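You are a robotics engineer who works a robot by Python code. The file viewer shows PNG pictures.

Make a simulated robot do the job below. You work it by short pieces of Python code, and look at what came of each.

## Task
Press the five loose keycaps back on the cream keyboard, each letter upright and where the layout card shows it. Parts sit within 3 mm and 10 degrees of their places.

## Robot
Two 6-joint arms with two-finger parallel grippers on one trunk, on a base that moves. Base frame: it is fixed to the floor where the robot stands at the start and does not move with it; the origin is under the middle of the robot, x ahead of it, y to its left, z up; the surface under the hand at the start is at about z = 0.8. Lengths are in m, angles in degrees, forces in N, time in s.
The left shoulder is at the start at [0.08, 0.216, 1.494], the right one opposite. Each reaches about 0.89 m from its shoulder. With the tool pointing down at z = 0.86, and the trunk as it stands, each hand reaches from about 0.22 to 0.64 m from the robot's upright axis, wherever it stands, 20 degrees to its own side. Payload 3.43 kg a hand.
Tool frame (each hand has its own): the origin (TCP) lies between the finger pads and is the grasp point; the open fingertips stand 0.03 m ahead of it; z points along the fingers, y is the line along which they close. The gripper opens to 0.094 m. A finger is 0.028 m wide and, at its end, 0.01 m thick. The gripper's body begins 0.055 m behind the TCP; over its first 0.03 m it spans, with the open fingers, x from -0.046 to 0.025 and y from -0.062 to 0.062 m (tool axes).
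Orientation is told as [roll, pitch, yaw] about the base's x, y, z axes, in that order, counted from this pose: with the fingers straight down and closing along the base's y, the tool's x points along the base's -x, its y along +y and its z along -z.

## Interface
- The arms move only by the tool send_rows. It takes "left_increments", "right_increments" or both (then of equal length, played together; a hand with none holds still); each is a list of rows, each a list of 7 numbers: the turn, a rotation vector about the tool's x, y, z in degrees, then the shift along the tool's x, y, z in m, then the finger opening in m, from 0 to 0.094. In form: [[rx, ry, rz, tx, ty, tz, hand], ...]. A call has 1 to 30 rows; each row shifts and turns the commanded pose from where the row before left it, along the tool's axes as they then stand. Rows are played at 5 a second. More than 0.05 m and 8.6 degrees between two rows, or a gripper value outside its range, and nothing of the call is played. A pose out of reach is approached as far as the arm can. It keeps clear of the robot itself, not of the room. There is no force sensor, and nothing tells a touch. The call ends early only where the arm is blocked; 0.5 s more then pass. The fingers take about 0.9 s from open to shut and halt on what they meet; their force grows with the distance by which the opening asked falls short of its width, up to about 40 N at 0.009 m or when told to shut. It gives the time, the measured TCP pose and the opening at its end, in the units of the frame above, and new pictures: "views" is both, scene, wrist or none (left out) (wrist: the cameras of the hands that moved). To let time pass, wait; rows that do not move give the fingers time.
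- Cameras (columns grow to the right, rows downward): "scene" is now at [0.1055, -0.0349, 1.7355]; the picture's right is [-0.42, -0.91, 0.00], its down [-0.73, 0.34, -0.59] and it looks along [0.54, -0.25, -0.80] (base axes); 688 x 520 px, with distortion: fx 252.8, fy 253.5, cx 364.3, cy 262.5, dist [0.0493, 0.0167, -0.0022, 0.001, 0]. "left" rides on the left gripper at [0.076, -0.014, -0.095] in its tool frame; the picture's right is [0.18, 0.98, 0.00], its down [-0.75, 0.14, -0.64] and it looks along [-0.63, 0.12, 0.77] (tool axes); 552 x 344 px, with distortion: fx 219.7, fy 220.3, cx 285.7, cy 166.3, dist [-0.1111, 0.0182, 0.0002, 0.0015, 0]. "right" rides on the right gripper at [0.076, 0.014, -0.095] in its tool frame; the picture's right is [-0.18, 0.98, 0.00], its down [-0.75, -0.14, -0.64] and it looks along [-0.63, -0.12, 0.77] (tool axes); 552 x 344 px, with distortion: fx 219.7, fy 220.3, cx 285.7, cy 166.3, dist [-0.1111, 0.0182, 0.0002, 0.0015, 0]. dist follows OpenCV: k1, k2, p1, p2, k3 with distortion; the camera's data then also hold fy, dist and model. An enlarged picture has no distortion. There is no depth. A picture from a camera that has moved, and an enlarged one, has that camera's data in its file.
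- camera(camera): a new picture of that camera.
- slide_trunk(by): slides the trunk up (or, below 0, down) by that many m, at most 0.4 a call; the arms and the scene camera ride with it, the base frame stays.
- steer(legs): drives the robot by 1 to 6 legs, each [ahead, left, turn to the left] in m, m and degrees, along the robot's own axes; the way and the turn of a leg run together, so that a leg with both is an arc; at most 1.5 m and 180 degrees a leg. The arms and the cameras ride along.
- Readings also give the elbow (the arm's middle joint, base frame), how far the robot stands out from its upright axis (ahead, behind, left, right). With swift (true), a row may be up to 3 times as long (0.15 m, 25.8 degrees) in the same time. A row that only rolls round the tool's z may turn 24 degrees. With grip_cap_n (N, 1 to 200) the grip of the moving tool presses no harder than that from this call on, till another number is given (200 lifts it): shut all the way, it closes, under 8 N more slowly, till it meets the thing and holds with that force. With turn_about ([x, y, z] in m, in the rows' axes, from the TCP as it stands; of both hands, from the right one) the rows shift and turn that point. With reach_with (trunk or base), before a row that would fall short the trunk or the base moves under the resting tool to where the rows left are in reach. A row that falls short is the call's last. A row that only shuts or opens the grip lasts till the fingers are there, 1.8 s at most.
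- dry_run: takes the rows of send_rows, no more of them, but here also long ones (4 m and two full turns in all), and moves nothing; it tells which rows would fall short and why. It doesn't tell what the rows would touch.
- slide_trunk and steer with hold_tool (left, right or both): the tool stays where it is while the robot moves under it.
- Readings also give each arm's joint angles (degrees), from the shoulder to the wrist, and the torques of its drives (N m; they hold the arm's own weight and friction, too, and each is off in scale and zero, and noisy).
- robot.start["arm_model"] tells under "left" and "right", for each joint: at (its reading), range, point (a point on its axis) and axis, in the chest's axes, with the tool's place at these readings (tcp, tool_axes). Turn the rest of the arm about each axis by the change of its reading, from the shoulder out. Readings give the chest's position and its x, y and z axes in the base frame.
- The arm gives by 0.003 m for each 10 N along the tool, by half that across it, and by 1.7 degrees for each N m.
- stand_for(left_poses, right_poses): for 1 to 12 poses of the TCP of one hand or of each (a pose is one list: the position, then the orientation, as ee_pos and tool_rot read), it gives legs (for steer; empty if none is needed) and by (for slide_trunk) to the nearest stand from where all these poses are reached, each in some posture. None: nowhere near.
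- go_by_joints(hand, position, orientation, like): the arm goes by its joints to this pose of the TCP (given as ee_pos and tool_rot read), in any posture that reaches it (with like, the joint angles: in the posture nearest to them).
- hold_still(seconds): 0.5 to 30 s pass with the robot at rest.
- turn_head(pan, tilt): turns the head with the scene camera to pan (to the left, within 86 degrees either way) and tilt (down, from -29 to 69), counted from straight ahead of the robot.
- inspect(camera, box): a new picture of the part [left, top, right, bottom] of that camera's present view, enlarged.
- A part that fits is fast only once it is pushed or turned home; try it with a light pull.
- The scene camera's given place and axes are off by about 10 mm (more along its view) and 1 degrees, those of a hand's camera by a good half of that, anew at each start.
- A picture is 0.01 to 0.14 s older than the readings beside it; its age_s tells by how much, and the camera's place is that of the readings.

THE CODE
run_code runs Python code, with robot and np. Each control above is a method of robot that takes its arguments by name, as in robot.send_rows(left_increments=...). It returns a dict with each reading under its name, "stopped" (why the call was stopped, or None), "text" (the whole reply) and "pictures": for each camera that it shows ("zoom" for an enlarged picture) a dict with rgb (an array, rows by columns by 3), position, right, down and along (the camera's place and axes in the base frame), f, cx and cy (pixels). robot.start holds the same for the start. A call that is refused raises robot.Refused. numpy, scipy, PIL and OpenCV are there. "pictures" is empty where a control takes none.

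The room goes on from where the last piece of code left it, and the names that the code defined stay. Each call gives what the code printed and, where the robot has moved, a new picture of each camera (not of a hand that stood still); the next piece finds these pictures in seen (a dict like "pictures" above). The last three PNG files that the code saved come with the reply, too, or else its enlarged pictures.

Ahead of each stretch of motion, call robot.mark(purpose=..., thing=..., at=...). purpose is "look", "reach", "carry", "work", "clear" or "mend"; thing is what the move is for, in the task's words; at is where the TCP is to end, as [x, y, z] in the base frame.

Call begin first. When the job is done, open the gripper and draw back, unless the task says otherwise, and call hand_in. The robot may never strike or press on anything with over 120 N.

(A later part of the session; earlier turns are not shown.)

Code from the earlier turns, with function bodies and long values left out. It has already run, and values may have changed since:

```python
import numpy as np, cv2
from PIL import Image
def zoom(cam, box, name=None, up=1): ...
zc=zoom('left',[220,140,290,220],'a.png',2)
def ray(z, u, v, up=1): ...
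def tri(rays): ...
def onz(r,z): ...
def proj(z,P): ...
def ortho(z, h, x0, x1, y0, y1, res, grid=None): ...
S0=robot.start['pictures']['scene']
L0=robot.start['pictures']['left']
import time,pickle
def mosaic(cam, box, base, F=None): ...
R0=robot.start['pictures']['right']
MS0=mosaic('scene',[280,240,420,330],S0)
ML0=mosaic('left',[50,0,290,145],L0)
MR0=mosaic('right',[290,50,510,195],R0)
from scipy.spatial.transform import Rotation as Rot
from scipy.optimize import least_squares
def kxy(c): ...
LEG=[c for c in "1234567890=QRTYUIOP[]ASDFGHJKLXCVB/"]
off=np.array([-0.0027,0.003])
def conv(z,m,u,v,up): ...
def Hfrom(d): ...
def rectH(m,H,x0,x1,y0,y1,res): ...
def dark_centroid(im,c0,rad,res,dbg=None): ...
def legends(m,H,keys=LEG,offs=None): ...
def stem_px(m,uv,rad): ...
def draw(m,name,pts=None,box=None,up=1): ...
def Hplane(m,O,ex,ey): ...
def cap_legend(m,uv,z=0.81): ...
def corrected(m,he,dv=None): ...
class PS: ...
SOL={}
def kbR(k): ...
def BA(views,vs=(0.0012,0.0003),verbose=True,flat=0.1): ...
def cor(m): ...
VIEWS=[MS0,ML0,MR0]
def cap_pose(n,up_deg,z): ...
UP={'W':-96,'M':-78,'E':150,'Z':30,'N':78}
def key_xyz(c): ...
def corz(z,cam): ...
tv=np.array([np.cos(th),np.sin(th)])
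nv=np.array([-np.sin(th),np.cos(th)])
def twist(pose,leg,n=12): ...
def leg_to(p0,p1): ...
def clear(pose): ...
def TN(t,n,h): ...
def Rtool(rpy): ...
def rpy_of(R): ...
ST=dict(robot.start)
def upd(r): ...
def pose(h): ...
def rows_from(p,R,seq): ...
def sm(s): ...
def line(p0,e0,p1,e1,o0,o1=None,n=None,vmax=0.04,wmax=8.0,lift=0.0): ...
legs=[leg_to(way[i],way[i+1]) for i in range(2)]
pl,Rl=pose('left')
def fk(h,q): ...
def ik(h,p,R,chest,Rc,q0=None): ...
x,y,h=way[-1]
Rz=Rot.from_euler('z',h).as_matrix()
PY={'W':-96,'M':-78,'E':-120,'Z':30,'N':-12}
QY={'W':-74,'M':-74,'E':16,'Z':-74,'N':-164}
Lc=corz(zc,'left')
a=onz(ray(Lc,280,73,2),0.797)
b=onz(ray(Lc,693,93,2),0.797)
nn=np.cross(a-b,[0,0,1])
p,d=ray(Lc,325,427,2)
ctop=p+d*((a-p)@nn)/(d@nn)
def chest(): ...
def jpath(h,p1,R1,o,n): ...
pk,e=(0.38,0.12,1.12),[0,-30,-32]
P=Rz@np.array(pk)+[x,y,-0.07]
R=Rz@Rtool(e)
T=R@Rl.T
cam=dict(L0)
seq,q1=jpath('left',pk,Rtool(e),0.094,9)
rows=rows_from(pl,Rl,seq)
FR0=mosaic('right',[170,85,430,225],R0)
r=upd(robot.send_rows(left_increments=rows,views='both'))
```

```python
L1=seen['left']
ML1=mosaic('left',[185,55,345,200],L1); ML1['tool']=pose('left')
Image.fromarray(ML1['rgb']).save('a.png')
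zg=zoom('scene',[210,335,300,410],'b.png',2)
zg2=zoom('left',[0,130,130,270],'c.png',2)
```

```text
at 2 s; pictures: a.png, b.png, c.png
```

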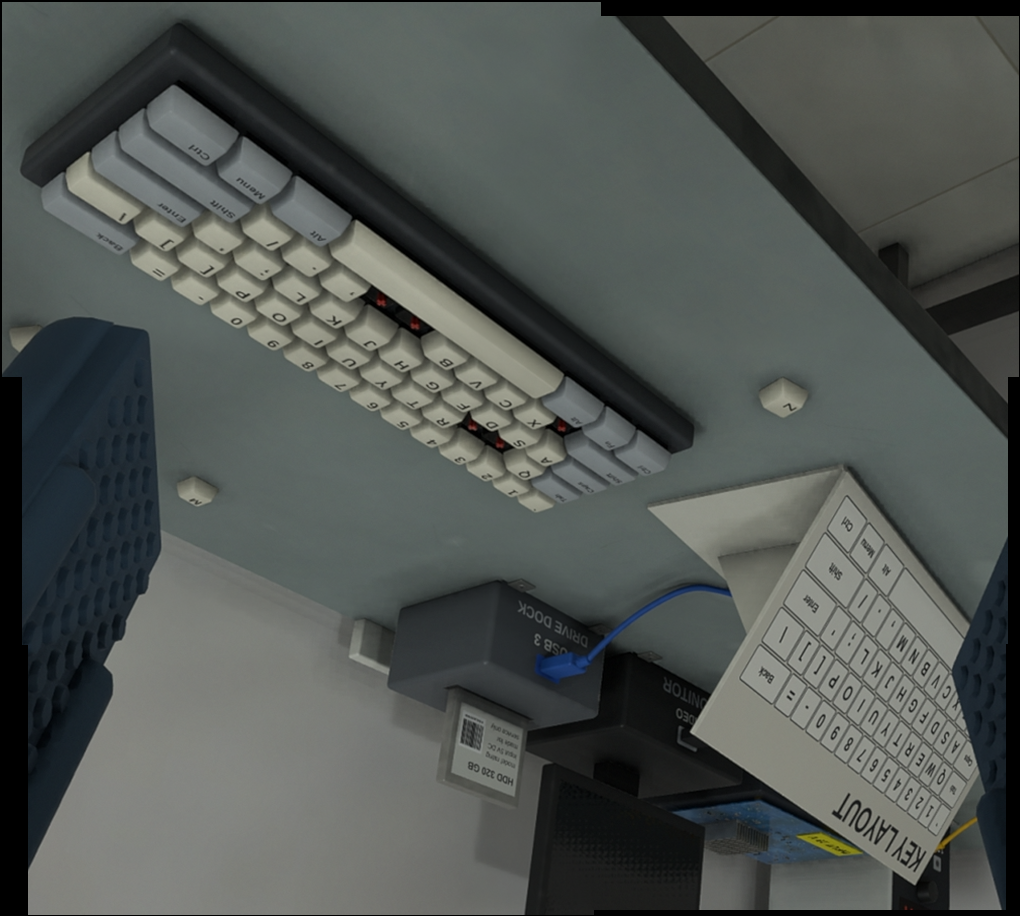

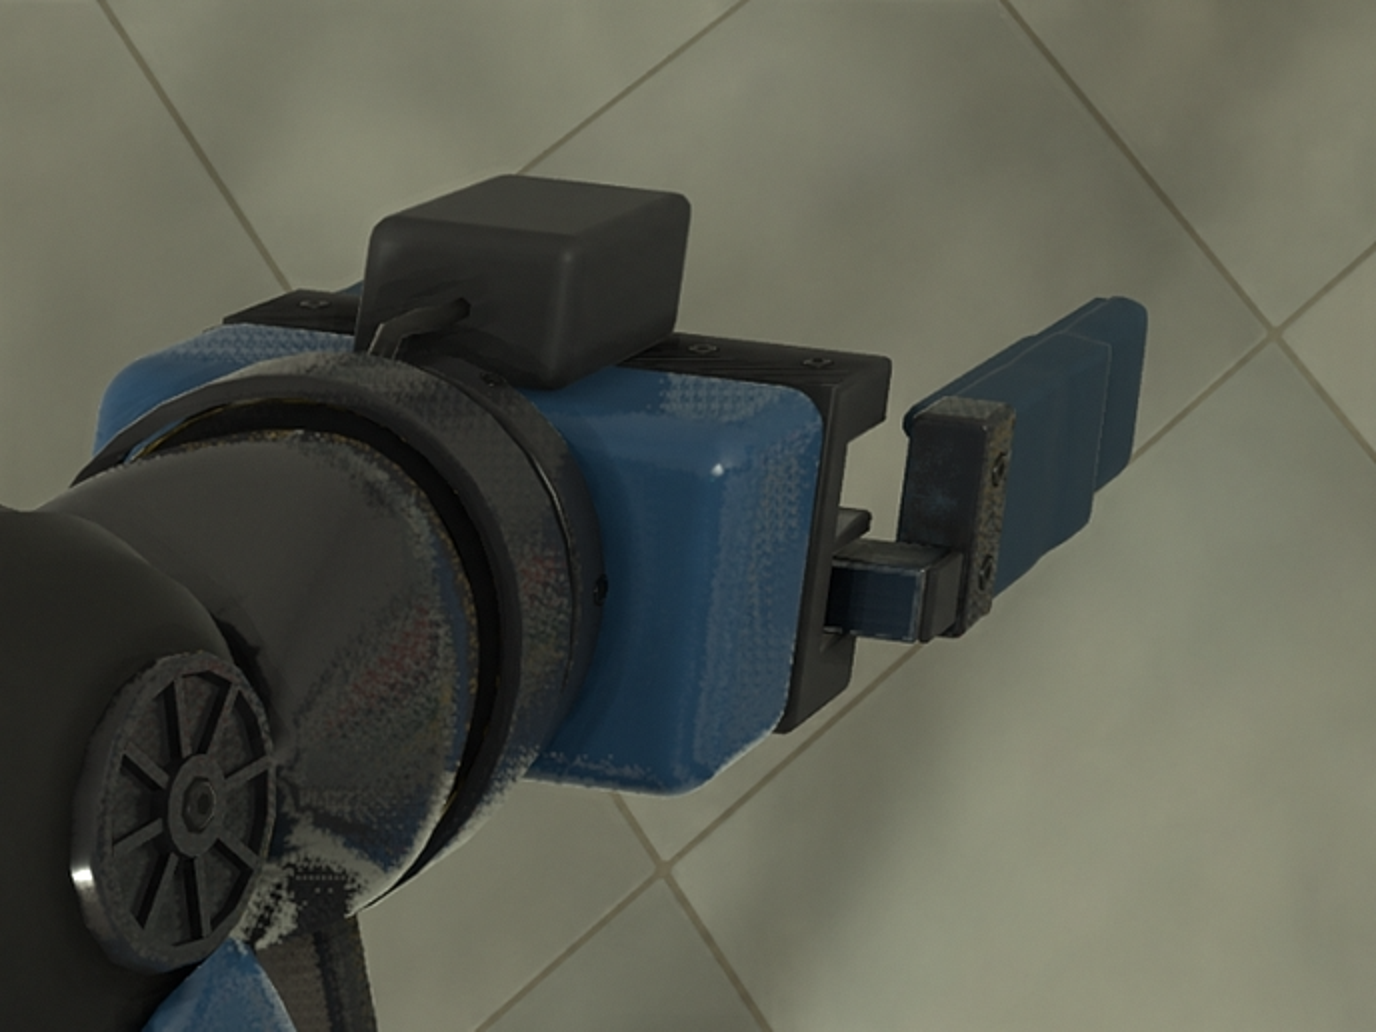

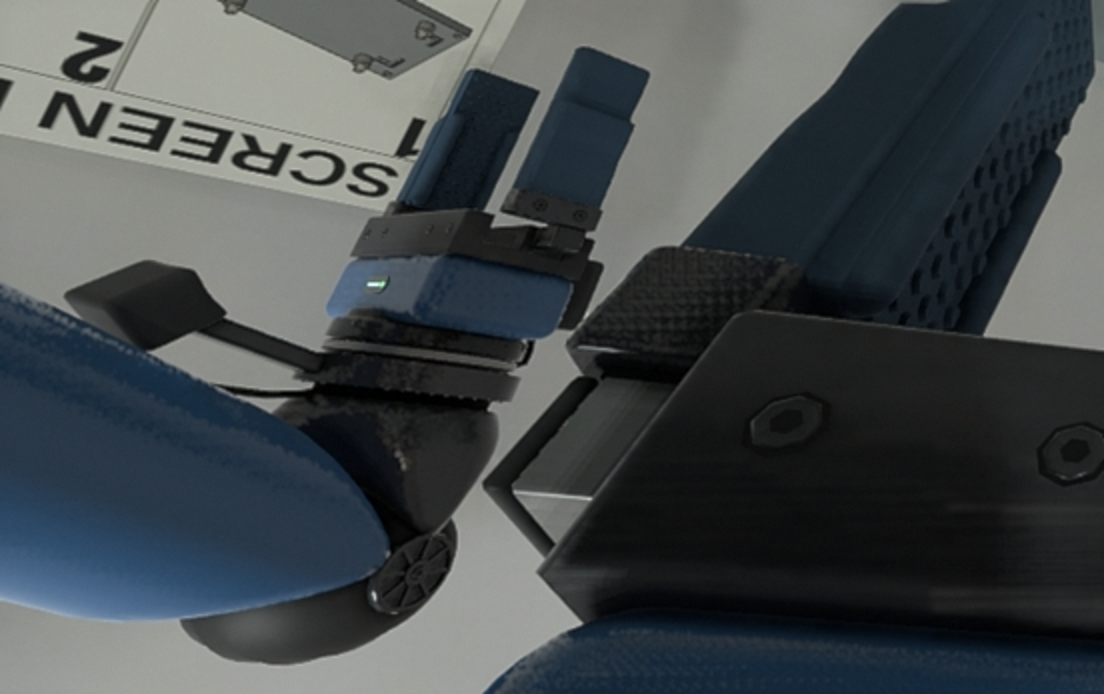

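```python
def Hkb(c,z=0.0):
    Rk=kbR(SOL['kb']); return Hplane(c,SOL['kb'][:3]+Rk[:,2]*z,Rk[:,0],Rk[:,1])
def darkmap(im,res):
    g=cv2.GaussianBlur(cv2.cvtColor(im,cv2.COLOR_RGB2GRAY).astype(np.float32),(0,0),0.6); k=int(0.0022/res)|1
    bg=cv2.morphologyEx(g,cv2.MORPH_CLOSE,cv2.getStructuringElement(cv2.MORPH_ELLIPSE,(k,k)))
    return cv2.GaussianBlur(np.clip(1-g/np.maximum(bg,1)-0.1,0,1)*(bg>80),(0,0),1.2).astype(np.float32)
RES=0.0003
ref=darkmap(rectH(MS0,Hkb(cor(MS0)),-0.14,0.14,-0.035,0.05,RES),RES)
mk=np.zeros_like(ref)
for c in LEG:
    p=kxy(c)+SOL['o'+c]; cv2.circle(mk,(int((p[0]+0.14)/RES),int((0.05-p[1])/RES)),int(0.0038/RES),1,-1)
REF=ref*mk; REF=REF-cv2.GaussianBlur(REF,(0,0),6)
def offs(): return {c:SOL['o'+c] for c in LEG if 'o'+c in SOL}
def register(m,search=0.012,keys=LEG,stems='',verbose=True):
    m.pop('dv',None); H=Hkb(cor(m)); s=search
    dm=darkmap(rectH(m,H,-0.14-s,0.14+s,-0.035-s,0.05+s,RES),RES)
    cc=cv2.matchTemplate(dm,REF,cv2.TM_CCORR); j,i=np.unravel_index(cc.argmax(),cc.shape)
    sh=np.array([i*RES-s,s-j*RES]); H=H@np.array([[1,0,sh[0]],[0,1,sh[1]],[0,0,1]])
    for it in range(2):
        o=legends(m,H,keys,offs())
        if len(o)<4: break
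        A=np.array([kxy(c)+SOL['o'+c] for c in o]); Bp=cv2.perspectiveTransform(np.array([list(o.values())]),np.linalg.inv(H))[0]
        M,inl=cv2.estimateAffinePartial2D(A*1000,Bp*1000,method=cv2.RANSAC,ransacReprojThreshold=0.7); M[:,2]/=1000
        H=H@np.vstack([M,[0,0,1]])
    if len(o)>=4:
        e=np.linalg.norm(cv2.perspectiveTransform(np.array([list(o.values())]),np.linalg.inv(H))[0]-A,axis=1)
        o={c:v for (c,v),ee in zip(o.items(),e) if ee<0.0007}
    m['obs']=o; m['H']=H
    if verbose: print(m['cam'],'shift',np.round(sh*1000,1),'found',''.join(o))
    return o
def add_caps(m,names):
    c=cor(m)
    for n in names:
        uv=proj(c,np.r_[SOL['c'+n],SOL['zc']]); q=cap_legend(c,uv,SOL['zc'][0])
        if q is not None: m['obs']['c'+n]=q
        print('cap',n,None if q is None else np.round(q-uv,1),end='; ')
def add_stems(m,names):
    c=cor(m)
    for n in names:
        P=key_xyz(n)-[0,0,SOL['hs'][0]]; uv=proj(c,P); q=stem_px(m,uv,0.0035*m['f']/((P-c['position'])@c['along']))
        if q is not None: m['obs']['s'+n]=q
        print('stem',n,None if q is None else np.round(q-uv,1),end='; ')
VS=(np.radians(0.1),0.001)
register(ML1); VIEWS.append(ML1); BA(VIEWS,vs=VS,verbose=False); add_caps(ML1,'ZM'); print(); r=BA(VIEWS,vs=VS,flat=0.001)
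```

```text
left shift [ 0.6 -1.5] found 17890=RTYUIOP[]ASDFGHJKLXCVB/
cap Z [-0.4  0.2]; cap M [1.6 0.2]; 
he_scene [ 0.99 -0.4   0.95  1.75  0.69  5.35] +- [0.15 0.21 0.18 3.69 3.08 2.95]
he_left [ 0.03  0.3  -0.02  2.63  1.35 -6.95] +- [0.12 0.18 0.13 2.57 2.61 2.16]
he_right [ -0.     0.12   0.15 -10.21   4.22   1.35] +- [0.15 0.16 0.17 3.2  2.72 2.51]
kb [ 675.3  -153.44  828.91    0.01   -0.    196.37] +- [2.12 2.84 2.58 0.05 0.05 0.2 ]
scale [999.93] +- [0.5]
hs [5.33] +- [0.14]
zc [808.2] +- [2.61]
cE [ 673.58 -423.26] +- [2.62 3.07]
cM [ 795.91 -374.53] +- [2.54 3.13]
cN [ 584.5  -408.15] +- [2.57 3.01]
cW [ 650.36 -353.69] +- [2.47 2.98]
cZ [789.99  -4.59] +- [2.01 2.94]
v0 scene [ 0.   -0.01 -0.    0.02 -0.04 -0.07] rms px 0.26 n 45
v1 left [ 0.01  0.17 -0.    0.24 -0.36 -0.59] rms px 0.18 n 38
v2 right [ 0.01 -0.   -0.    0.16 -0.44  0.09] rms px 0.16 n 17
v3 left [-0.07 -0.12  0.01 -0.42  0.91  0.57] rms px 0.21 n 31
at 2 s; pictures: none, as the robot has not moved
```

```python
def in_tool(m,tool=None):
    p,R=tool or m['tool']; o=dict(m); o.update(position=R.T@(m['position']-p),right=R.T@m['right'],down=R.T@m['down'],along=R.T@m['along']); return o
FR0['tool']=(np.array(robot.start['right_ee_pos']),Rtool(robot.start['right_tool_rot']))
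T0=in_tool(FR0); print({k:T0[k] for k in('position','right','down','along')})
print({k:in_tool(ML1)[k] for k in('position','right','down','along')})
tips={'Ln':(318,260),'Lf':(403,460),'Rn':(1233,95),'Rf':(1221,325)}
for he in (np.zeros(6),SOL['he_right']):
    c=corrected(T0,he); print('he',he,c['position'])
    for k,uv in tips.items():
        p,d=ray(c,*uv); yy=-0.047 if k[0]=='L' else 0.047; print(k,np.round(1000*(p+d*(yy-p[1])/d[1]),1),np.round(1000*onz((p,d),0.03),1))
im=FR0['rgb']; g=lambda a:np.clip(255*(a/255.)**0.6,0,255).astype(np.uint8)
Image.fromarray(np.hstack([cv2.resize(g(im[230:560,230:430]),None,fx=3,fy=3,interpolation=cv2.INTER_CUBIC),cv2.resize(g(im[60:390,1180:1380]),None,fx=3,fy=3,interpolation=cv2.INTER_CUBIC)])).save('a.png')
```

```text
{'position': array([ 0.0769,  0.015 , -0.0942]), 'right': array([-0.1852,  0.9827,  0.0014]), 'down': array([-0.7537, -0.141 , -0.6419]), 'along': array([-0.6306, -0.1199,  0.7667])}
{'position': array([ 0.0766, -0.0154, -0.0949]), 'right': array([ 0.1842,  0.9829, -0.0008]), 'down': array([-0.7541,  0.1408, -0.6414]), 'along': array([-0.6304,  0.1187,  0.7672])}
he [0. 0. 0. 0. 0. 0.] [ 0.0769  0.015  -0.0942]
Ln [ 11.4 -47.   44.6] [ 18.2 -40.5  30. ]
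Lf [-18.2 -47.   44. ] [ -8.6 -40.7  30. ]
Rn [28.2 47.   9.9] [18.8 53.2 30. ]
Rf [ 6.5 47.   9.5] [-7.4 53.3 30. ]
he [-0.      0.0021  0.0026 -0.0102  0.0042  0.0014] [ 0.0747  0.0042 -0.0959]
Ln [ 20.2 -47.   19.6] [ 15.3 -51.6  30. ]
Lf [ -4.3 -47.   19.1] [-11.8 -51.9  30. ]
Rn [10.1 47.  41.8] [15.7 43.3 30. ]
Rf [-18.7  47.   41.4] [-10.9  43.5  30. ]
at 2 s; pictures: a.png
```

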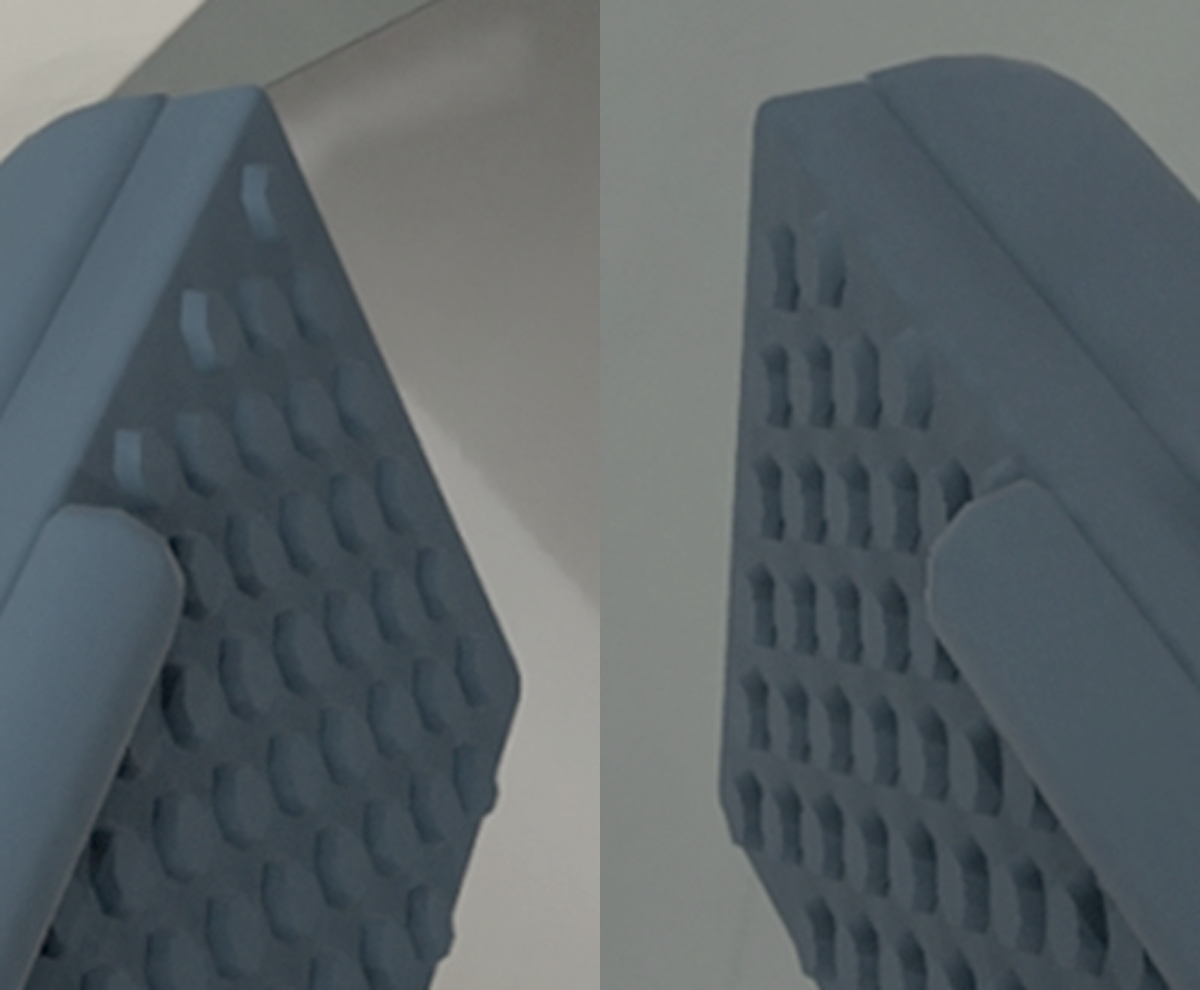

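```python
for cam,p0 in (('right',R0),('scene',S0)):
    r=robot.camera(camera=cam); p=r['pictures'][cam]
    print(cam,p['position'],p0['position'],p['right'],p0['right'],p['along'],p0['along'])
print(r['text'])
print(FR0['position'],MR0['position'],ML0['position'],L0['position'],ML1['position'],L1['position'])
```

```text
right [ 0.4007 -0.4009  1.1195] [ 0.4029 -0.4012  1.1182] [0.1843 0.9829 0.002 ] [0.1835 0.983  0.0003] [ 0.6313 -0.1169 -0.7666] [ 0.6308 -0.1175 -0.7669]
scene [ 0.1042 -0.0347  1.7357] [ 0.1055 -0.0349  1.7355] [-0.4205 -0.9073 -0.0002] [-0.4204 -0.9073  0.    ] [ 0.5404 -0.2503 -0.8034] [ 0.5397 -0.2501 -0.8039]
taken
[ 0.4029 -0.4012  1.1182] [ 0.4029 -0.4012  1.1182] [ 0.5384 -0.0238  1.2485] [ 0.5384 -0.0238  1.2485] [0.2747 0.166  1.1643] [0.2747 0.166  1.1643]
at 2 s; pictures: none, as the robot has not moved
```

```python
robot.mark(purpose='reach',thing='keycaps and keyboard',at=[0.63,-0.335,1.024])
r=upd(robot.steer(legs=[[float(a) for a in l] for l in legs])); print(r['text'])
```

```text
clock: 7.9
left_ee_pos: [1.0564, 0.0288, 1.1222]
left_tool_rot: [0.3, -30.1, -92.7]
left_opening: 0.0943
left_joint angles: [-11.3, -15.0, 0.0, 142.5, 10.2, -98.9, -16.5]
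left_joint torques: [-0.34, 2.85, -0.43, 7.91, 0.07, 0.55, 0.02]
left_elbow: [0.9758, 0.3909, 1.1354]
right_ee_pos: [0.641, -0.321, 1.0243]
right_tool_rot: [0.1, 0.1, -60.5]
right_opening: 0.0942
right_joint angles: [26.5, 16.0, 0.0, 93.9, 0.0, -109.9, -26.5]
right_joint torques: [0.03, 16.18, 0.15, 6.43, 0.16, -0.01, -0.14]
right_elbow: [0.626, -0.0117, 1.1564]
trunk travel left (down, up): [-0.826, 0.014]
robot x, y, heading: [0.7677, 0.3015, -60.8]
stands out: [0.53, 0.392, 0.372, 0.478]
chest position: [0.7662, 0.2998, 1.4935]
chest axes: [[0.4911, -0.8711, 0.0009], [0.8711, 0.4911, 0.0009], [-0.0013, 0.0003, 1.0]]
head pan, tilt: [-24.9, 53.5]
at 8 s; pictures: scene, right, left
```

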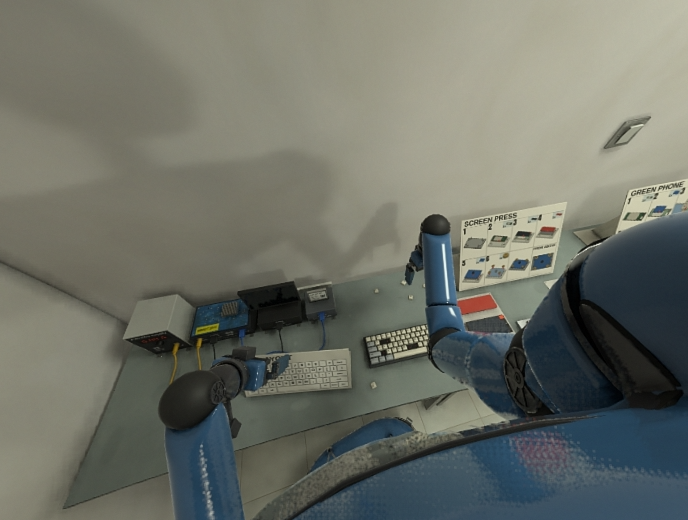

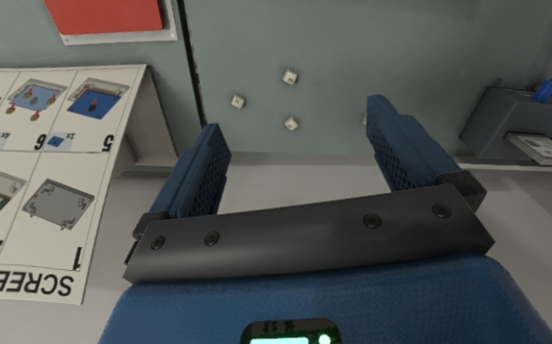

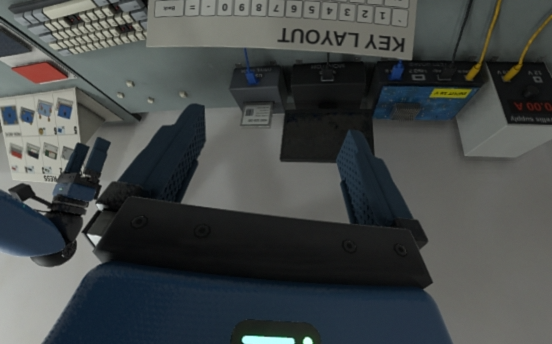

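```python
for m in VIEWS: m['epoch']=0
MS1=mosaic('scene',[335,270,440,395],S0); MS1['epoch']=1
MR1=mosaic('right',[222,60,375,140],R0); MR1['tool']=pose('right'); MR1['epoch']=1
ML2=mosaic('left',[10,0,200,115],L0); ML2['tool']=pose('left'); ML2['epoch']=1
zk=zoom('scene',[255,340,360,400],'a.png',2)
Image.fromarray(MR1['rgb']).save('b.png');Image.fromarray(ML2['rgb']).save('c.png')
ch,Rc=chest()
for drop in (0.07,0.08):
    print('drop',drop)
    for n in 'WMEZN':
        c2=ch-[0,0,drop]
        a=ik('right',np.r_[SOL['c'+n],0.83],Rtool([0,0,PY[n]]),c2,Rc)
        b=ik('right',key_xyz(n)+[0,0,0.09],Rtool([0,0,QY[n]]),c2,Rc)
        print(n,np.round(a[0]),round(a[1],2),'| key',np.round(b[0]),round(b[1],2))
```

```text
drop 0.07
W [ 26.  21.   0.  64.  -0. -85.  10.] 0.0 | key [   1.   -7.    0.  115.   -0. -108.   12.] 0.0
M [ 10.  33.   0.  45.  -0. -78.   8.] 0.0 | key [  23.  -13.    0.  121.   -0. -108.  -10.] 0.0
E [ 24.  40.   0.  32.  -0. -72.  36.] 0.0 | key [   5.   -7.    0.  115.   -0. -108.  -81.] 0.0
Z [-24. -22.   0. 112.  -0. -90. -67.] 0.0 | key [  -1.  -12.    0.  120.   -0. -108.   15.] 0.0
N [ 33.  34.   0.  43.  -0. -77. -82.] 0.0 | key [  19.  -13.    0.  121.   -0. -108.   84.] 0.0
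drop 0.08
W [ 26.  21.   0.  66.  -0. -87.  10.] 0.0 | key [   1.   -6.    0.  116.   -0. -110.   12.] 0.0
M [ 10.  32.   0.  48.  -0. -80.   8.] 0.0 | key [  23.  -13.    0.  122.   -0. -110.  -10.] 0.0
E [ 24.  38.   0.  37.  -0. -75.  36.] 0.0 | key [   5.   -7.    0.  117.   -0. -110.  -81.] 0.0
Z [-24. -22.   0. 114.  -0. -91. -67.] 0.0 | key [  -1.  -12.    0.  122.   -0. -110.   15.] 0.0
N [ 33.  33.   0.  46.  -0. -79. -82.] 0.0 | key [  19.  -13.    0.  123.   -0. -110.   84.] 0.0
at 8 s; pictures: a.png, b.png, c.png
```

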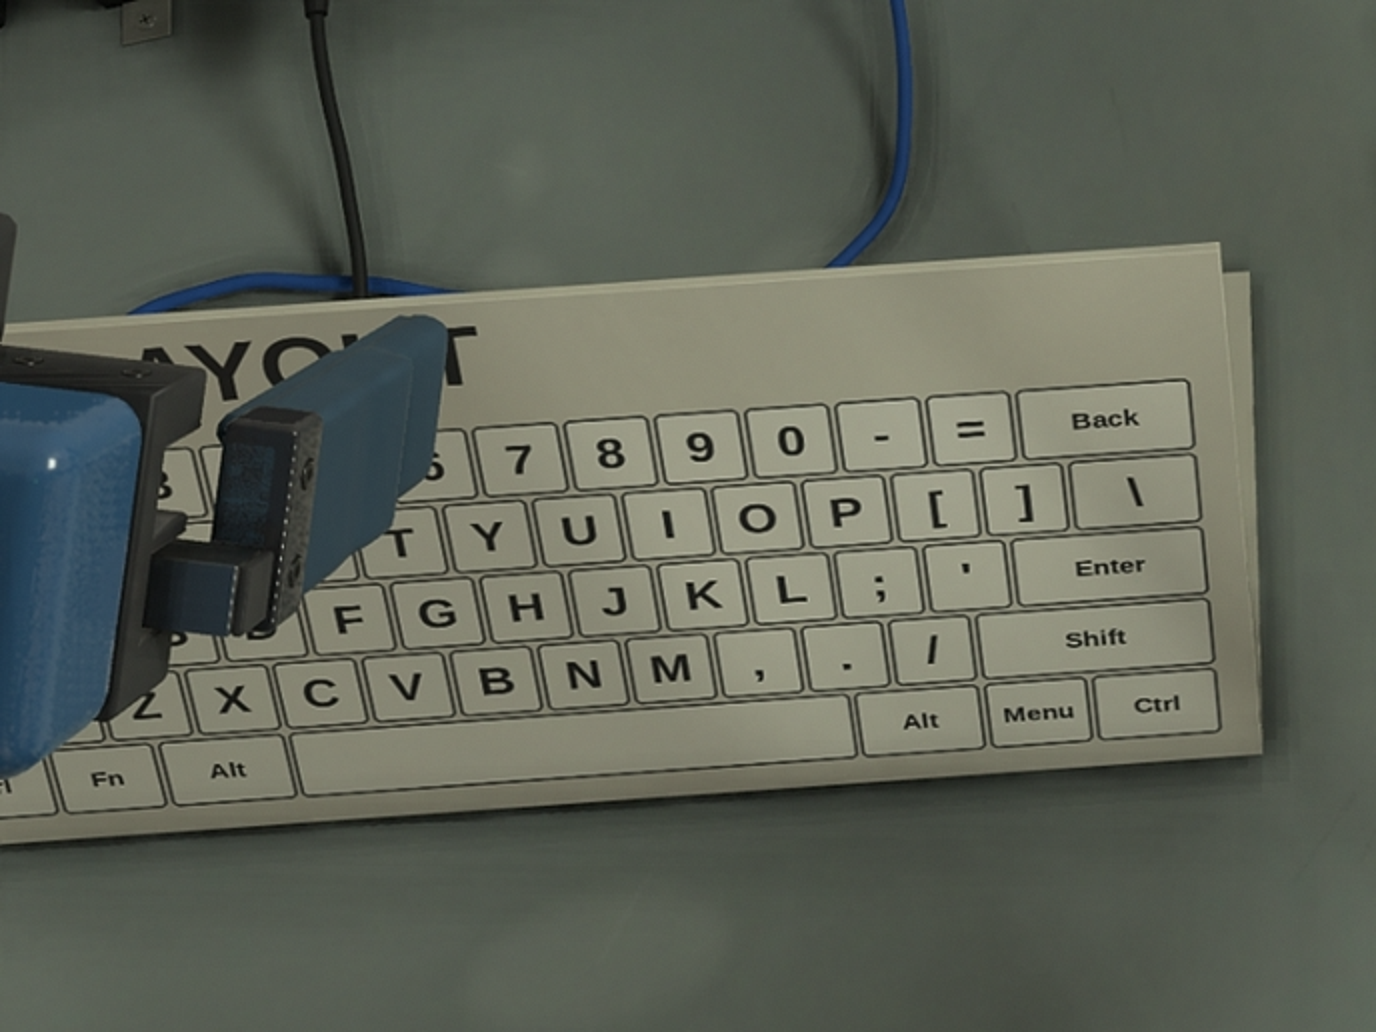

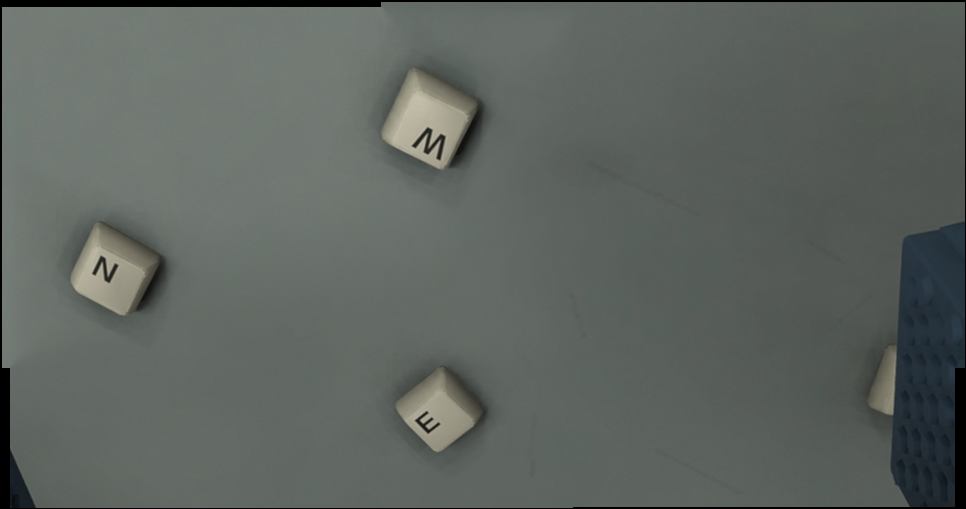

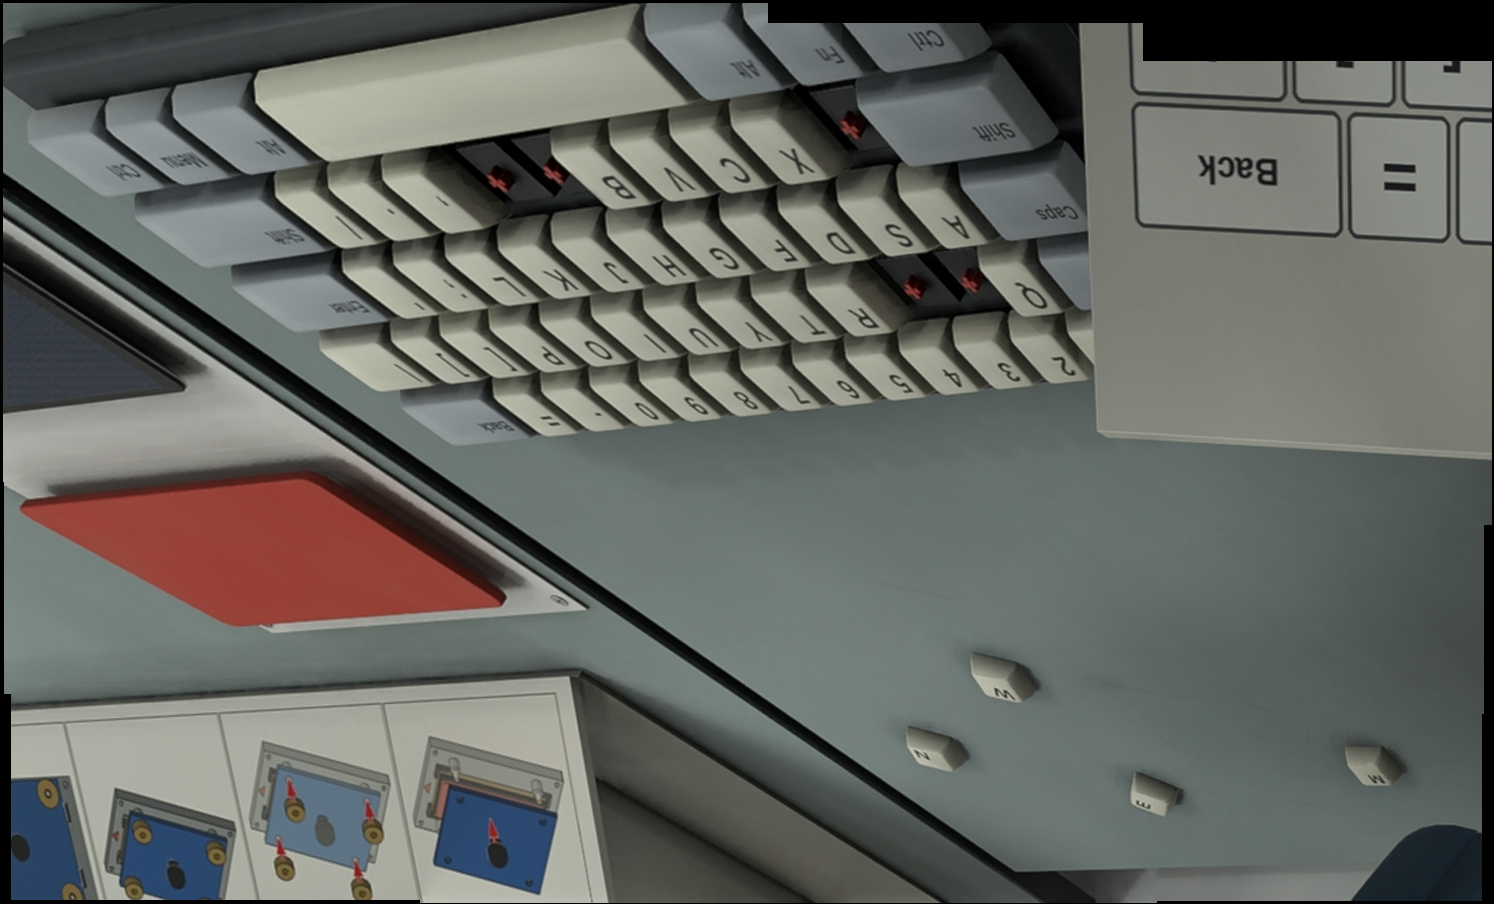

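```python
def nomcam(h):
    s=1 if h=='right' else -1
    return dict(position=np.array([0.076,0.0142*s,-0.095]),right=np.array([-0.1847*s,0.9828,0]),down=np.array([-0.754,-0.1415*s,-0.6416]),along=np.array([-0.6305,-0.1186*s,0.767]))
def tview(m,h='right'):
    o=dict(m); o.update(nomcam(h)); return o
FOBS=[(tview(FR0),0.0942,{'Ln':(318.5,258.5),'Lf':(404,458),'Rn':(1232.5,94),'Rf':(1220,325)})]
def BA(views,vs=VS,verbose=True):
    ps=PS(); g=lambda n,d: SOL.get(n,d)
    for c,(a,b) in {'scene':(1,0.008),'left':(0.4,0.005),'right':(0.4,0.005)}.items():
        ps.add('he_'+c,g('he_'+c,np.zeros(6)),[np.radians(a)]*3+[b]*3,0)
    kb0=np.array([0.67,-0.15,0.83,0,0,np.radians(196)])
    ps.add('kb',g('kb',kb0),[1,1,1,0.0005,0.0005,1],kb0)
    ps.add('scale',g('scale',1.0),0.0002,1.0); ps.add('hs',g('hs',0.005),0.01)
    ps.add('zc',g('zc',0.81),0.1)
    ps.add('fin',g('fin',[0.0135,0.0,0.030]),[0.001,0.0004,0.0007],[0.0135,0,0.030])   # half width, inner face offset, tip z
    names=set(k for m in views for k in m['obs'])
    for n in sorted(names):
        if len(n)==1: ps.add('o'+n,g('o'+n,off),0.0007,off)
        elif n[0]=='c': ps.add(n,SOL[n],1)
    for i,m in enumerate(views): ps.add('v%d'%i,m.get('dv',np.zeros(6)),[m.get('vs',vs)[0]]*3+[m.get('vs',vs)[1]]*3,0)
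    mean=np.array(ps.m);sig=np.array(ps.s)
    def pt(x,n,Rk):
        G=lambda n:x[ps.i[n]]
        if len(n)==1: q=np.r_[kxy(n)*G('scale')+G('o'+n),0]
        elif n[0]=='s': q=np.r_[kxy(n[1])*G('scale'),-G('hs')]
        else: return np.r_[G(n),G('zc')]
        return G('kb')[:3]+Rk@q
    def res(x,split=False):
        Rk=kbR(x[ps.i['kb']]); P={n:pt(x,n,Rk) for n in names}; out=[]
        for i,m in enumerate(views):
            c=corrected(m,x[ps.i['he_'+m['cam']]],x[ps.i['v%d'%i]])
            ks=list(m['obs']); Pk=np.array([P[k] for k in ks]); e=proj(c,Pk)-np.array([m['obs'][k] for k in ks])
            dist=np.linalg.norm(Pk-c['position'],axis=1)
            s=np.hypot(0.25,0.00006*m['f']/dist)*np.array([2.0 if k[0]=='s' and len(k)>1 else 1 for k in ks])
            out.append(e if split else (e/s[:,None]).ravel())
        if split: return out
        w,dy,zt=x[ps.i['fin']]
        for m,op,o in FOBS:
            c=corrected(m,x[ps.i['he_right']])
            for k,uv in o.items():
                out.append((proj(c,[w if k[1]=='n' else -w,(op/2+dy)*(-1 if k[0]=='L' else 1),zt])-uv)/2.0)
        return np.concatenate(out+[(x-mean)/sig])
    r=least_squares(res,np.array(ps.x),loss='soft_l1',f_scale=2.0,x_scale=np.minimum(sig,0.01),max_nfev=25)
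    cov=np.linalg.inv(r.jac.T@r.jac); sd=np.sqrt(np.diag(cov))
    for n,s in ps.i.items():
        if n[0]=='v': views[int(n[1:])]['dv']=r.x[s].copy()
        else: SOL[n]=r.x[s].copy()
    if verbose:
        sp=res(r.x,True)
        for n,s in ps.i.items():
            if n[0]=='o': continue
            v=r.x[s].copy();e=sd[s].copy()
            if n[:2]=='he' or n[0]=='v': f=np.array([57.296]*3+[1000]*3)
            elif n=='kb': f=np.array([1000]*3+[57.296]*3)
            else: f=1000
            if n[0]=='v': print(n,views[int(n[1:])]['cam'],np.round(v*f,2),'rms px %.2f n %d'%(np.sqrt((sp[int(n[1:])]**2).mean()),len(views[int(n[1:])]['obs'])))
            else: print(n,np.round(v*f,2),'+-',np.round(e*f,2))
    return r
def cap_at(m,n,uv):
    q=cap_legend(cor(m),uv,SOL['zc'][0]); 
    if q is not None: m.setdefault('obs',{})['c'+n]=q
    return q
print(cap_at(MR1,'W',(430,143)),cap_at(MR1,'N',(104,269)),cap_at(MR1,'E',(427,423)))
register(MS1,0.02); register(ML2)
VIEWS+=[MR1,MS1,ML2]
BA(VIEWS,verbose=False); add_caps(MS1,'ZMW'); add_caps(ML2,'WM'); add_stems(MS1,'WEZN'); add_stems(ML2,'WEZM'); print()
t=time.time(); r=BA(VIEWS); print(time.time()-t)
```

```text
[430.6421 142.5321] [104.6991 269.0197] [425.7845 423.0144]
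scene shift [ 3.4 -1.6] found 1234567890QRTYUIOP[ASFGHJKLCB
left shift [-0.6 -4.5] found 234567890=QRTYUIOP[]ADFGHJKLXCVB/
cap Z [-0.2 -0.2]; cap M [-1.6 -0.7]; cap W [-1.6 -0.2]; cap W [ 3.1 -0.2]; cap M [0.7 0.5]; stem W [-0.2 -0.7]; stem E [-0.2 -0.5]; stem Z [ 0.1 -0.4]; stem N [ 0.1 -0.4]; stem W [0.8 1.3]; stem E [0.8 1.3]; stem Z [0.6 0.7]; stem M [-0.2  0.5]; 
he_scene [ 1.1  -0.12  1.06 -6.44  4.43  6.99] +- [0.09 0.11 0.11 1.65 1.49 1.61]
he_left [-0.12  0.15 -0.01  5.94  0.17 -5.39] +- [0.07 0.1  0.08 1.02 1.27 1.21]
he_right [-0.04 -0.05  0.26 -4.98  4.09  2.28] +- [0.11 0.11 0.09 0.32 0.55 1.12]
kb [ 676.09 -150.42  828.55   -0.02   -0.01  196.12] +- [0.71 0.69 1.26 0.03 0.03 0.11]
scale [999.98] +- [0.2]
hs [5.31] +- [0.08]
zc [807.77] +- [1.27]
fin [13.4   0.23 29.76] +- [0.16 0.34 0.69]
cE [ 673.87 -419.84] +- [0.71 0.71]
cM [ 796.2  -371.76] +- [0.71 0.76]
cN [ 584.8  -404.36] +- [0.69 0.71]
cW [ 650.84 -350.17] +- [0.67 0.68]
cZ [791.08  -2.27] +- [0.85 0.77]
v0 scene [ 0.02 -0.05  0.02 -0.13 -0.59 -0.03] rms px 0.26 n 45
v1 left [ 0.02  0.12 -0.05  0.72 -0.04 -0.88] rms px 0.17 n 38
v2 right [-0.02  0.02 -0.02 -1.07 -0.56  0.54] rms px 0.17 n 17
v3 left [-0.01 -0.06 -0.02 -0.19  1.92  0.5 ] rms px 0.24 n 31
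v4 right [-0.03 -0.02  0.04  0.84 -0.81 -0.  ] rms px 0.07 n 3
v5 scene [ 0.02  0.03 -0.03  0.68  0.16 -0.09] rms px 0.11 n 36
v6 left [-0.06  0.06  0.07 -0.92  0.35 -0.08] rms px 0.22 n 39
6.90772271156311
at 8 s; pictures: none, as the robot has not moved
```

```python
def crop(m,uv,r,up,gam=0.8):
    u,v=int(uv[0]),int(uv[1]); a=cv2.copyMakeBorder(m['rgb'],r,r,r,r,cv2.BORDER_CONSTANT)[v:v+2*r,u:u+2*r]
    return np.clip(255*(cv2.resize(a,None,fx=up,fy=up,interpolation=cv2.INTER_CUBIC)/255.)**gam,0,255).astype(np.uint8)
Image.fromarray(np.vstack([np.hstack([crop(MR1,(430,120),65,4),crop(MR1,(115,268),65,4),crop(MR1,(440,408),65,4)]),
 np.hstack([crop(ML0,(503,328),65,4),crop(ML0,(275,385),65,4),crop(ML2,(1003,677),65,4)]),
 np.hstack([crop(MR0,(1150,700),65,4),crop(ML2,(870,290),65,4),crop(ML2,(820,140),65,4)])])).save('a.png')
```

```text
at 8 s; pictures: a.png
```

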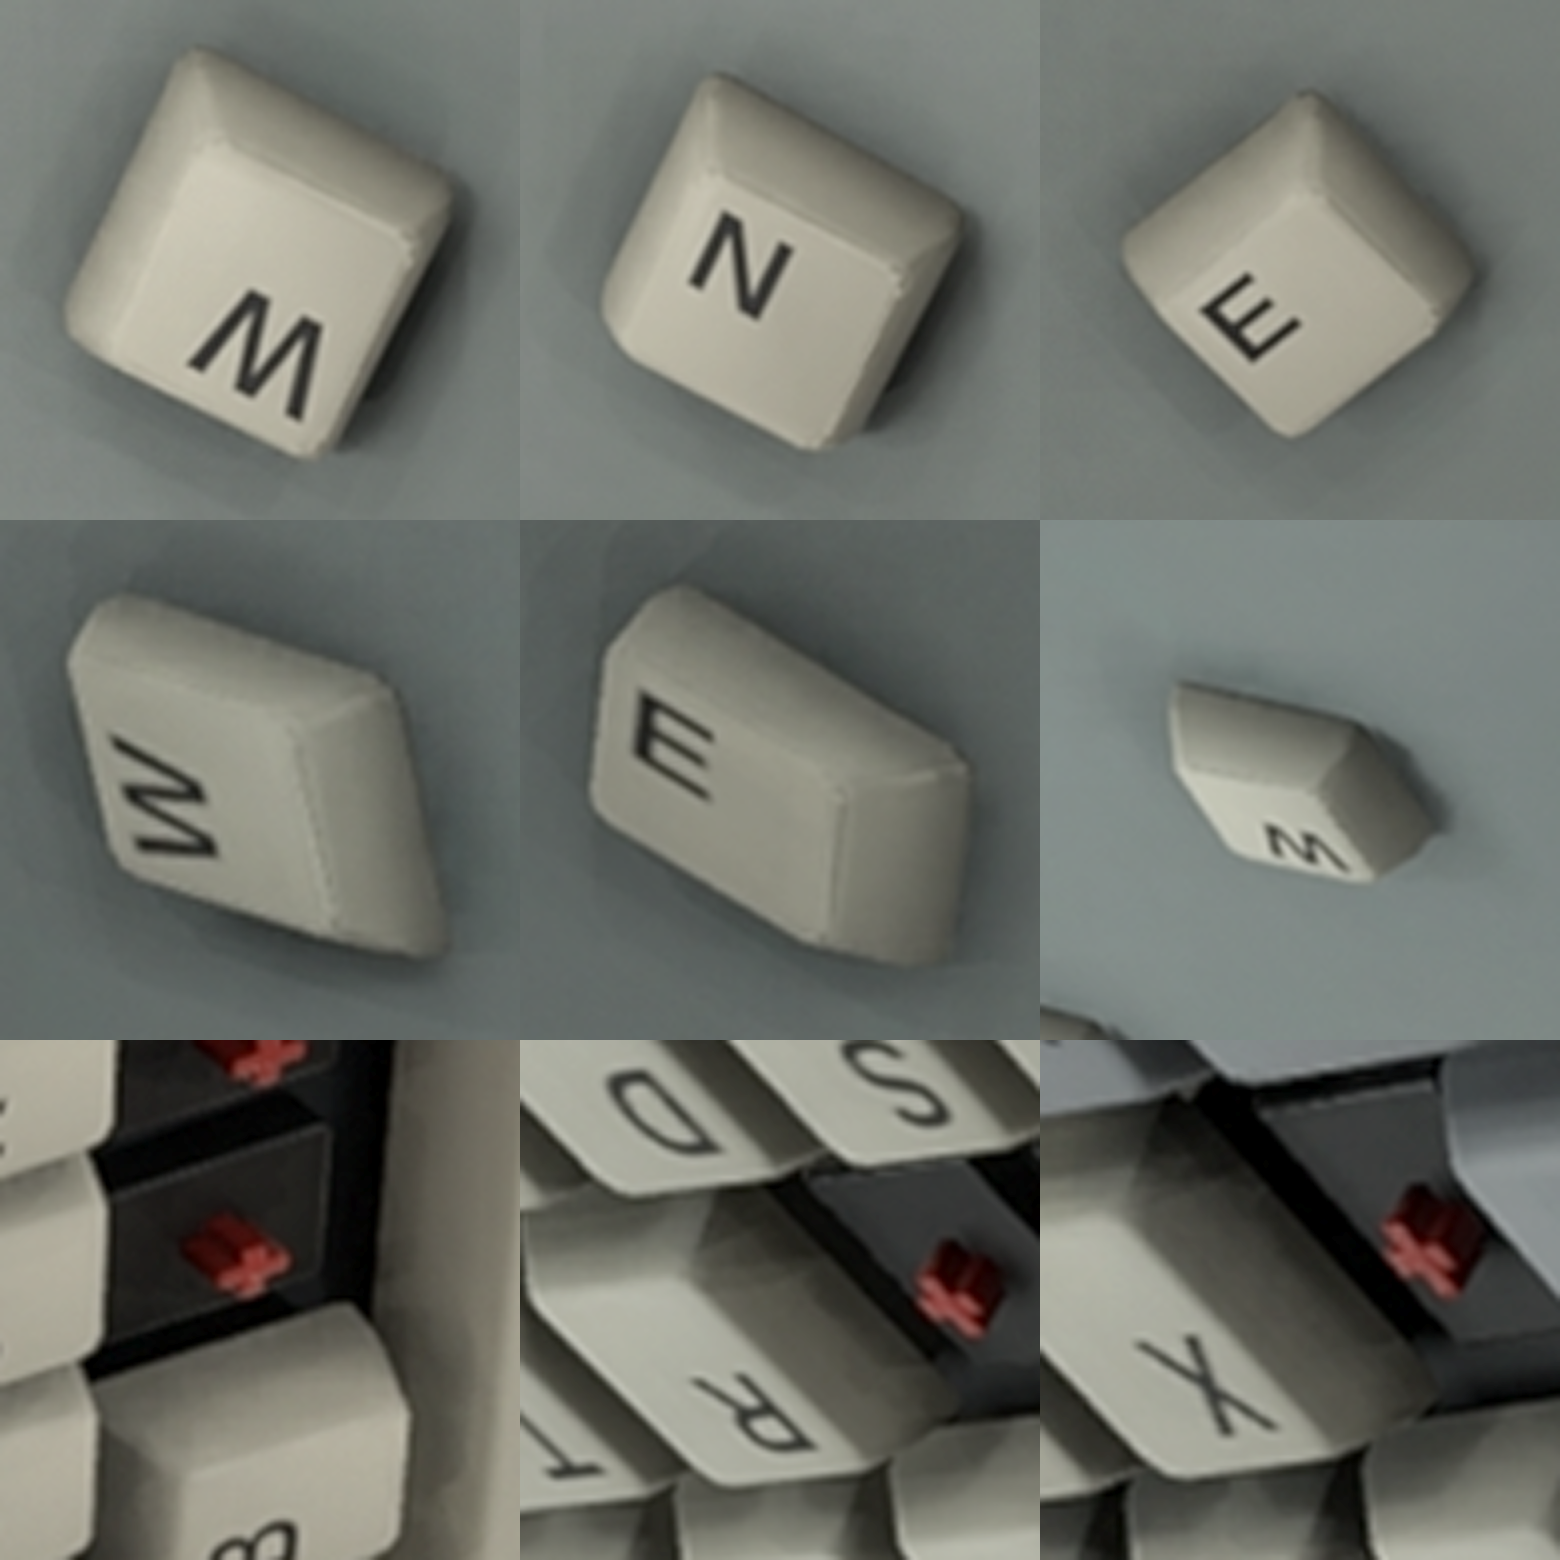

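```python
from scipy.spatial import ConvexHull
from scipy.ndimage import map_coordinates
def ring(w,d,r,z,y0=0):
    P=[]
    for k,(sx,sy) in enumerate([(1,1),(-1,1),(-1,-1),(1,-1)]):
        for a in np.radians(k*90+np.array([0,30,60,90])): P.append([sx*(w/2-r)+r*np.cos(a),y0+sy*(d/2-r)+r*np.sin(a),z])
    return P
def cap_pts(s):
    bw,bd,tw,td,ty,h=s
    return np.array(ring(bw,bd,0.001,-h)+ring(tw,td,0.001,0,ty))
def capR(up): return Rot.from_euler('z',up-90,degrees=True).as_matrix()   # cap frame: X right, Y up (letter), Z out of the top; origin on the top, over the stem
def sil_edges(c,Pw,step=2.0,rad=5,mask=None,thr=2.0):
    uv=proj(c,Pw); hv=uv[ConvexHull(uv).vertices]; E=[]
    if 'f32' not in c: c['f32']=cv2.GaussianBlur(c['rgb'].astype(np.float32),(0,0),0.6)
    im=c['f32']; ts=np.arange(-rad,rad+0.01,0.25)
    for a,b in zip(hv,np.roll(hv,-1,0)):
        L=np.linalg.norm(b-a)
        if L<3*step: continue
        t=(b-a)/L; n=np.array([t[1],-t[0]])
        for s in np.arange(step,L-step*0.9,step):
            p=a+t*s
            if mask is not None and not mask(p): continue
            Q=p+ts[:,None]*n
            if Q.min()<1 or Q[:,0].max()>im.shape[1]-2 or Q[:,1].max()>im.shape[0]-2: continue
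            col=np.stack([map_coordinates(im[...,k],[Q[:,1],Q[:,0]],order=1) for k in range(3)],1)
            if col.sum(1).min()<3: continue
            ch=col[:,0]-col[:,2]; lum=col.mean(1)
            sg=np.sign(lum[:8].mean()-lum[-8:].mean())
            g=-(np.gradient(ch)*2.0+np.gradient(lum)*(0.6 if sg>0 else 0.0))*4
            g=np.convolve(g,np.ones(5)/5,'same'); i=g[3:-3].argmax()+3
            if g[i]>thr: E.append(Q[i])
    return np.array(E).reshape(-1,2)
def hull_dist(c,Pw,E):
    eq=ConvexHull(proj(c,Pw)).equations
    return (E@eq[:,:2].T+eq[:,2]).max(1)
SH=np.array([0.018,0.018,0.0142,0.0136,0,0.0095])
CAP={n:np.r_[SOL['c'+n]-(capR(UP[n])@np.r_[off,0])[:2],UP[n]] for n in UP}
SV={'W':[MS0,ML0,MR0,MR1,ML2],'E':[MS0,ML0,MR0,MR1,ML2],'N':[MS0,MR0,MR1,ML2],'M':[MS0,ML0,ML1,ML2,MS1],'Z':[MS0,ML0,MR0,ML1,MS1]}
pairs=[(n,cor(m)) for n in SV for m in SV[n]]
names=list(SV)
def capw(s,q,z=None): return cap_pts(s)@capR(q[2]).T+[q[0],q[1],SOL['zc'][0] if z is None else z]
for it,rad in enumerate((6,4,2.5,2)):
    Es=[sil_edges(c,capw(SH,CAP[n]),rad=rad) for n,c in pairs]
    def f(x):
        s=x[:6]/1000; out=[]
        for (n,c),E in zip(pairs,Es):
            i=names.index(n); q=x[7+3*i:10+3*i]*[0.001,0.001,1]
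            if len(E): out.append(hull_dist(c,capw(s,q,x[6]/1000),E))
        return np.concatenate(out)
    x0=np.r_[SH*1000,SOL['zc']*1000,np.concatenate([CAP[n]*[1000,1000,1] for n in names])]
    r=least_squares(f,x0,loss='soft_l1',f_scale=0.5); SH=r.x[:6]/1000
    for i,n in enumerate(names): CAP[n]=r.x[7+3*i:10+3*i]*[0.001,0.001,1]
    print(np.round(r.x[:7],2),'rms',np.sqrt(np.mean(r.fun**2)).round(2),len(r.fun))
LO={}
for n in names:
    LO[n]=(capR(CAP[n][2]).T@np.r_[SOL['c'+n]-CAP[n][:2],0])[:2]; print(n,CAP[n],'legend offset',np.round(LO[n]*1000,2))
print({c:np.round(SOL['o'+c]*1000,2).tolist() for c in 'HXKOD'})
def overlay(c,Pw,r=65,up=3,E=None,extra=None):
    uv=proj(c,Pw); ce=uv.mean(0).astype(int); im=crop(c,ce,r,up).copy(); T=lambda p:tuple(int(round(a*16)) for a in ((np.array(p)-ce+r+0.5)*up-0.5))
    for k in (0,16):
        for i in range(16): cv2.line(im,T(uv[k+i]),T(uv[k+(i+1)%16]),(255,0,0) if k else (0,255,255),1,cv2.LINE_AA,4)
    if E is not None:
        for p in E: cv2.circle(im,T(p),16,(0,255,0),-1,cv2.LINE_AA,4)
    if extra is not None:
        for a,b in extra: cv2.line(im,T(proj(c,a)),T(proj(c,b)),(255,255,0),1,cv2.LINE_AA,4)
    return im
ims=[overlay(c,capw(SH,CAP[n]),55,3) for n,c in pairs][:20]
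Image.fromarray(np.vstack([np.hstack(ims[i:i+5]) for i in range(0,20,5)])).save('a.png')
```

```text
[ 17.87  17.7   14.32  14.3    0.08   8.22 807.14] rms 0.88 1829
[ 18.04  17.69  14.1   14.23   0.01   8.1  807.24] rms 0.71 1799
[ 18.06  17.73  14.07  14.2    0.01   8.03 807.27] rms 0.5 1790
[ 18.05  17.73  14.05  14.2    0.01   8.01 807.3 ] rms 0.42 1787
W [  0.6497  -0.3476 -97.5365] legend offset [-1.45  2.42]
E [  0.6772  -0.4184 150.5432] legend offset [-2.93  2.22]
N [ 0.5865 -0.4071 77.1006] legend offset [-2.32  2.29]
M [  0.794   -0.3702 -77.5314] legend offset [-1.85  2.01]
Z [ 0.7905 -0.0058 29.0331] legend offset [-2.8   2.23]
{'H': [-2.34, 2.45], 'X': [-2.62, 2.33], 'K': [-2.74, 2.43], 'O': [-2.03, 2.55], 'D': [-2.56, 2.38]}
at 8 s; pictures: a.png
```

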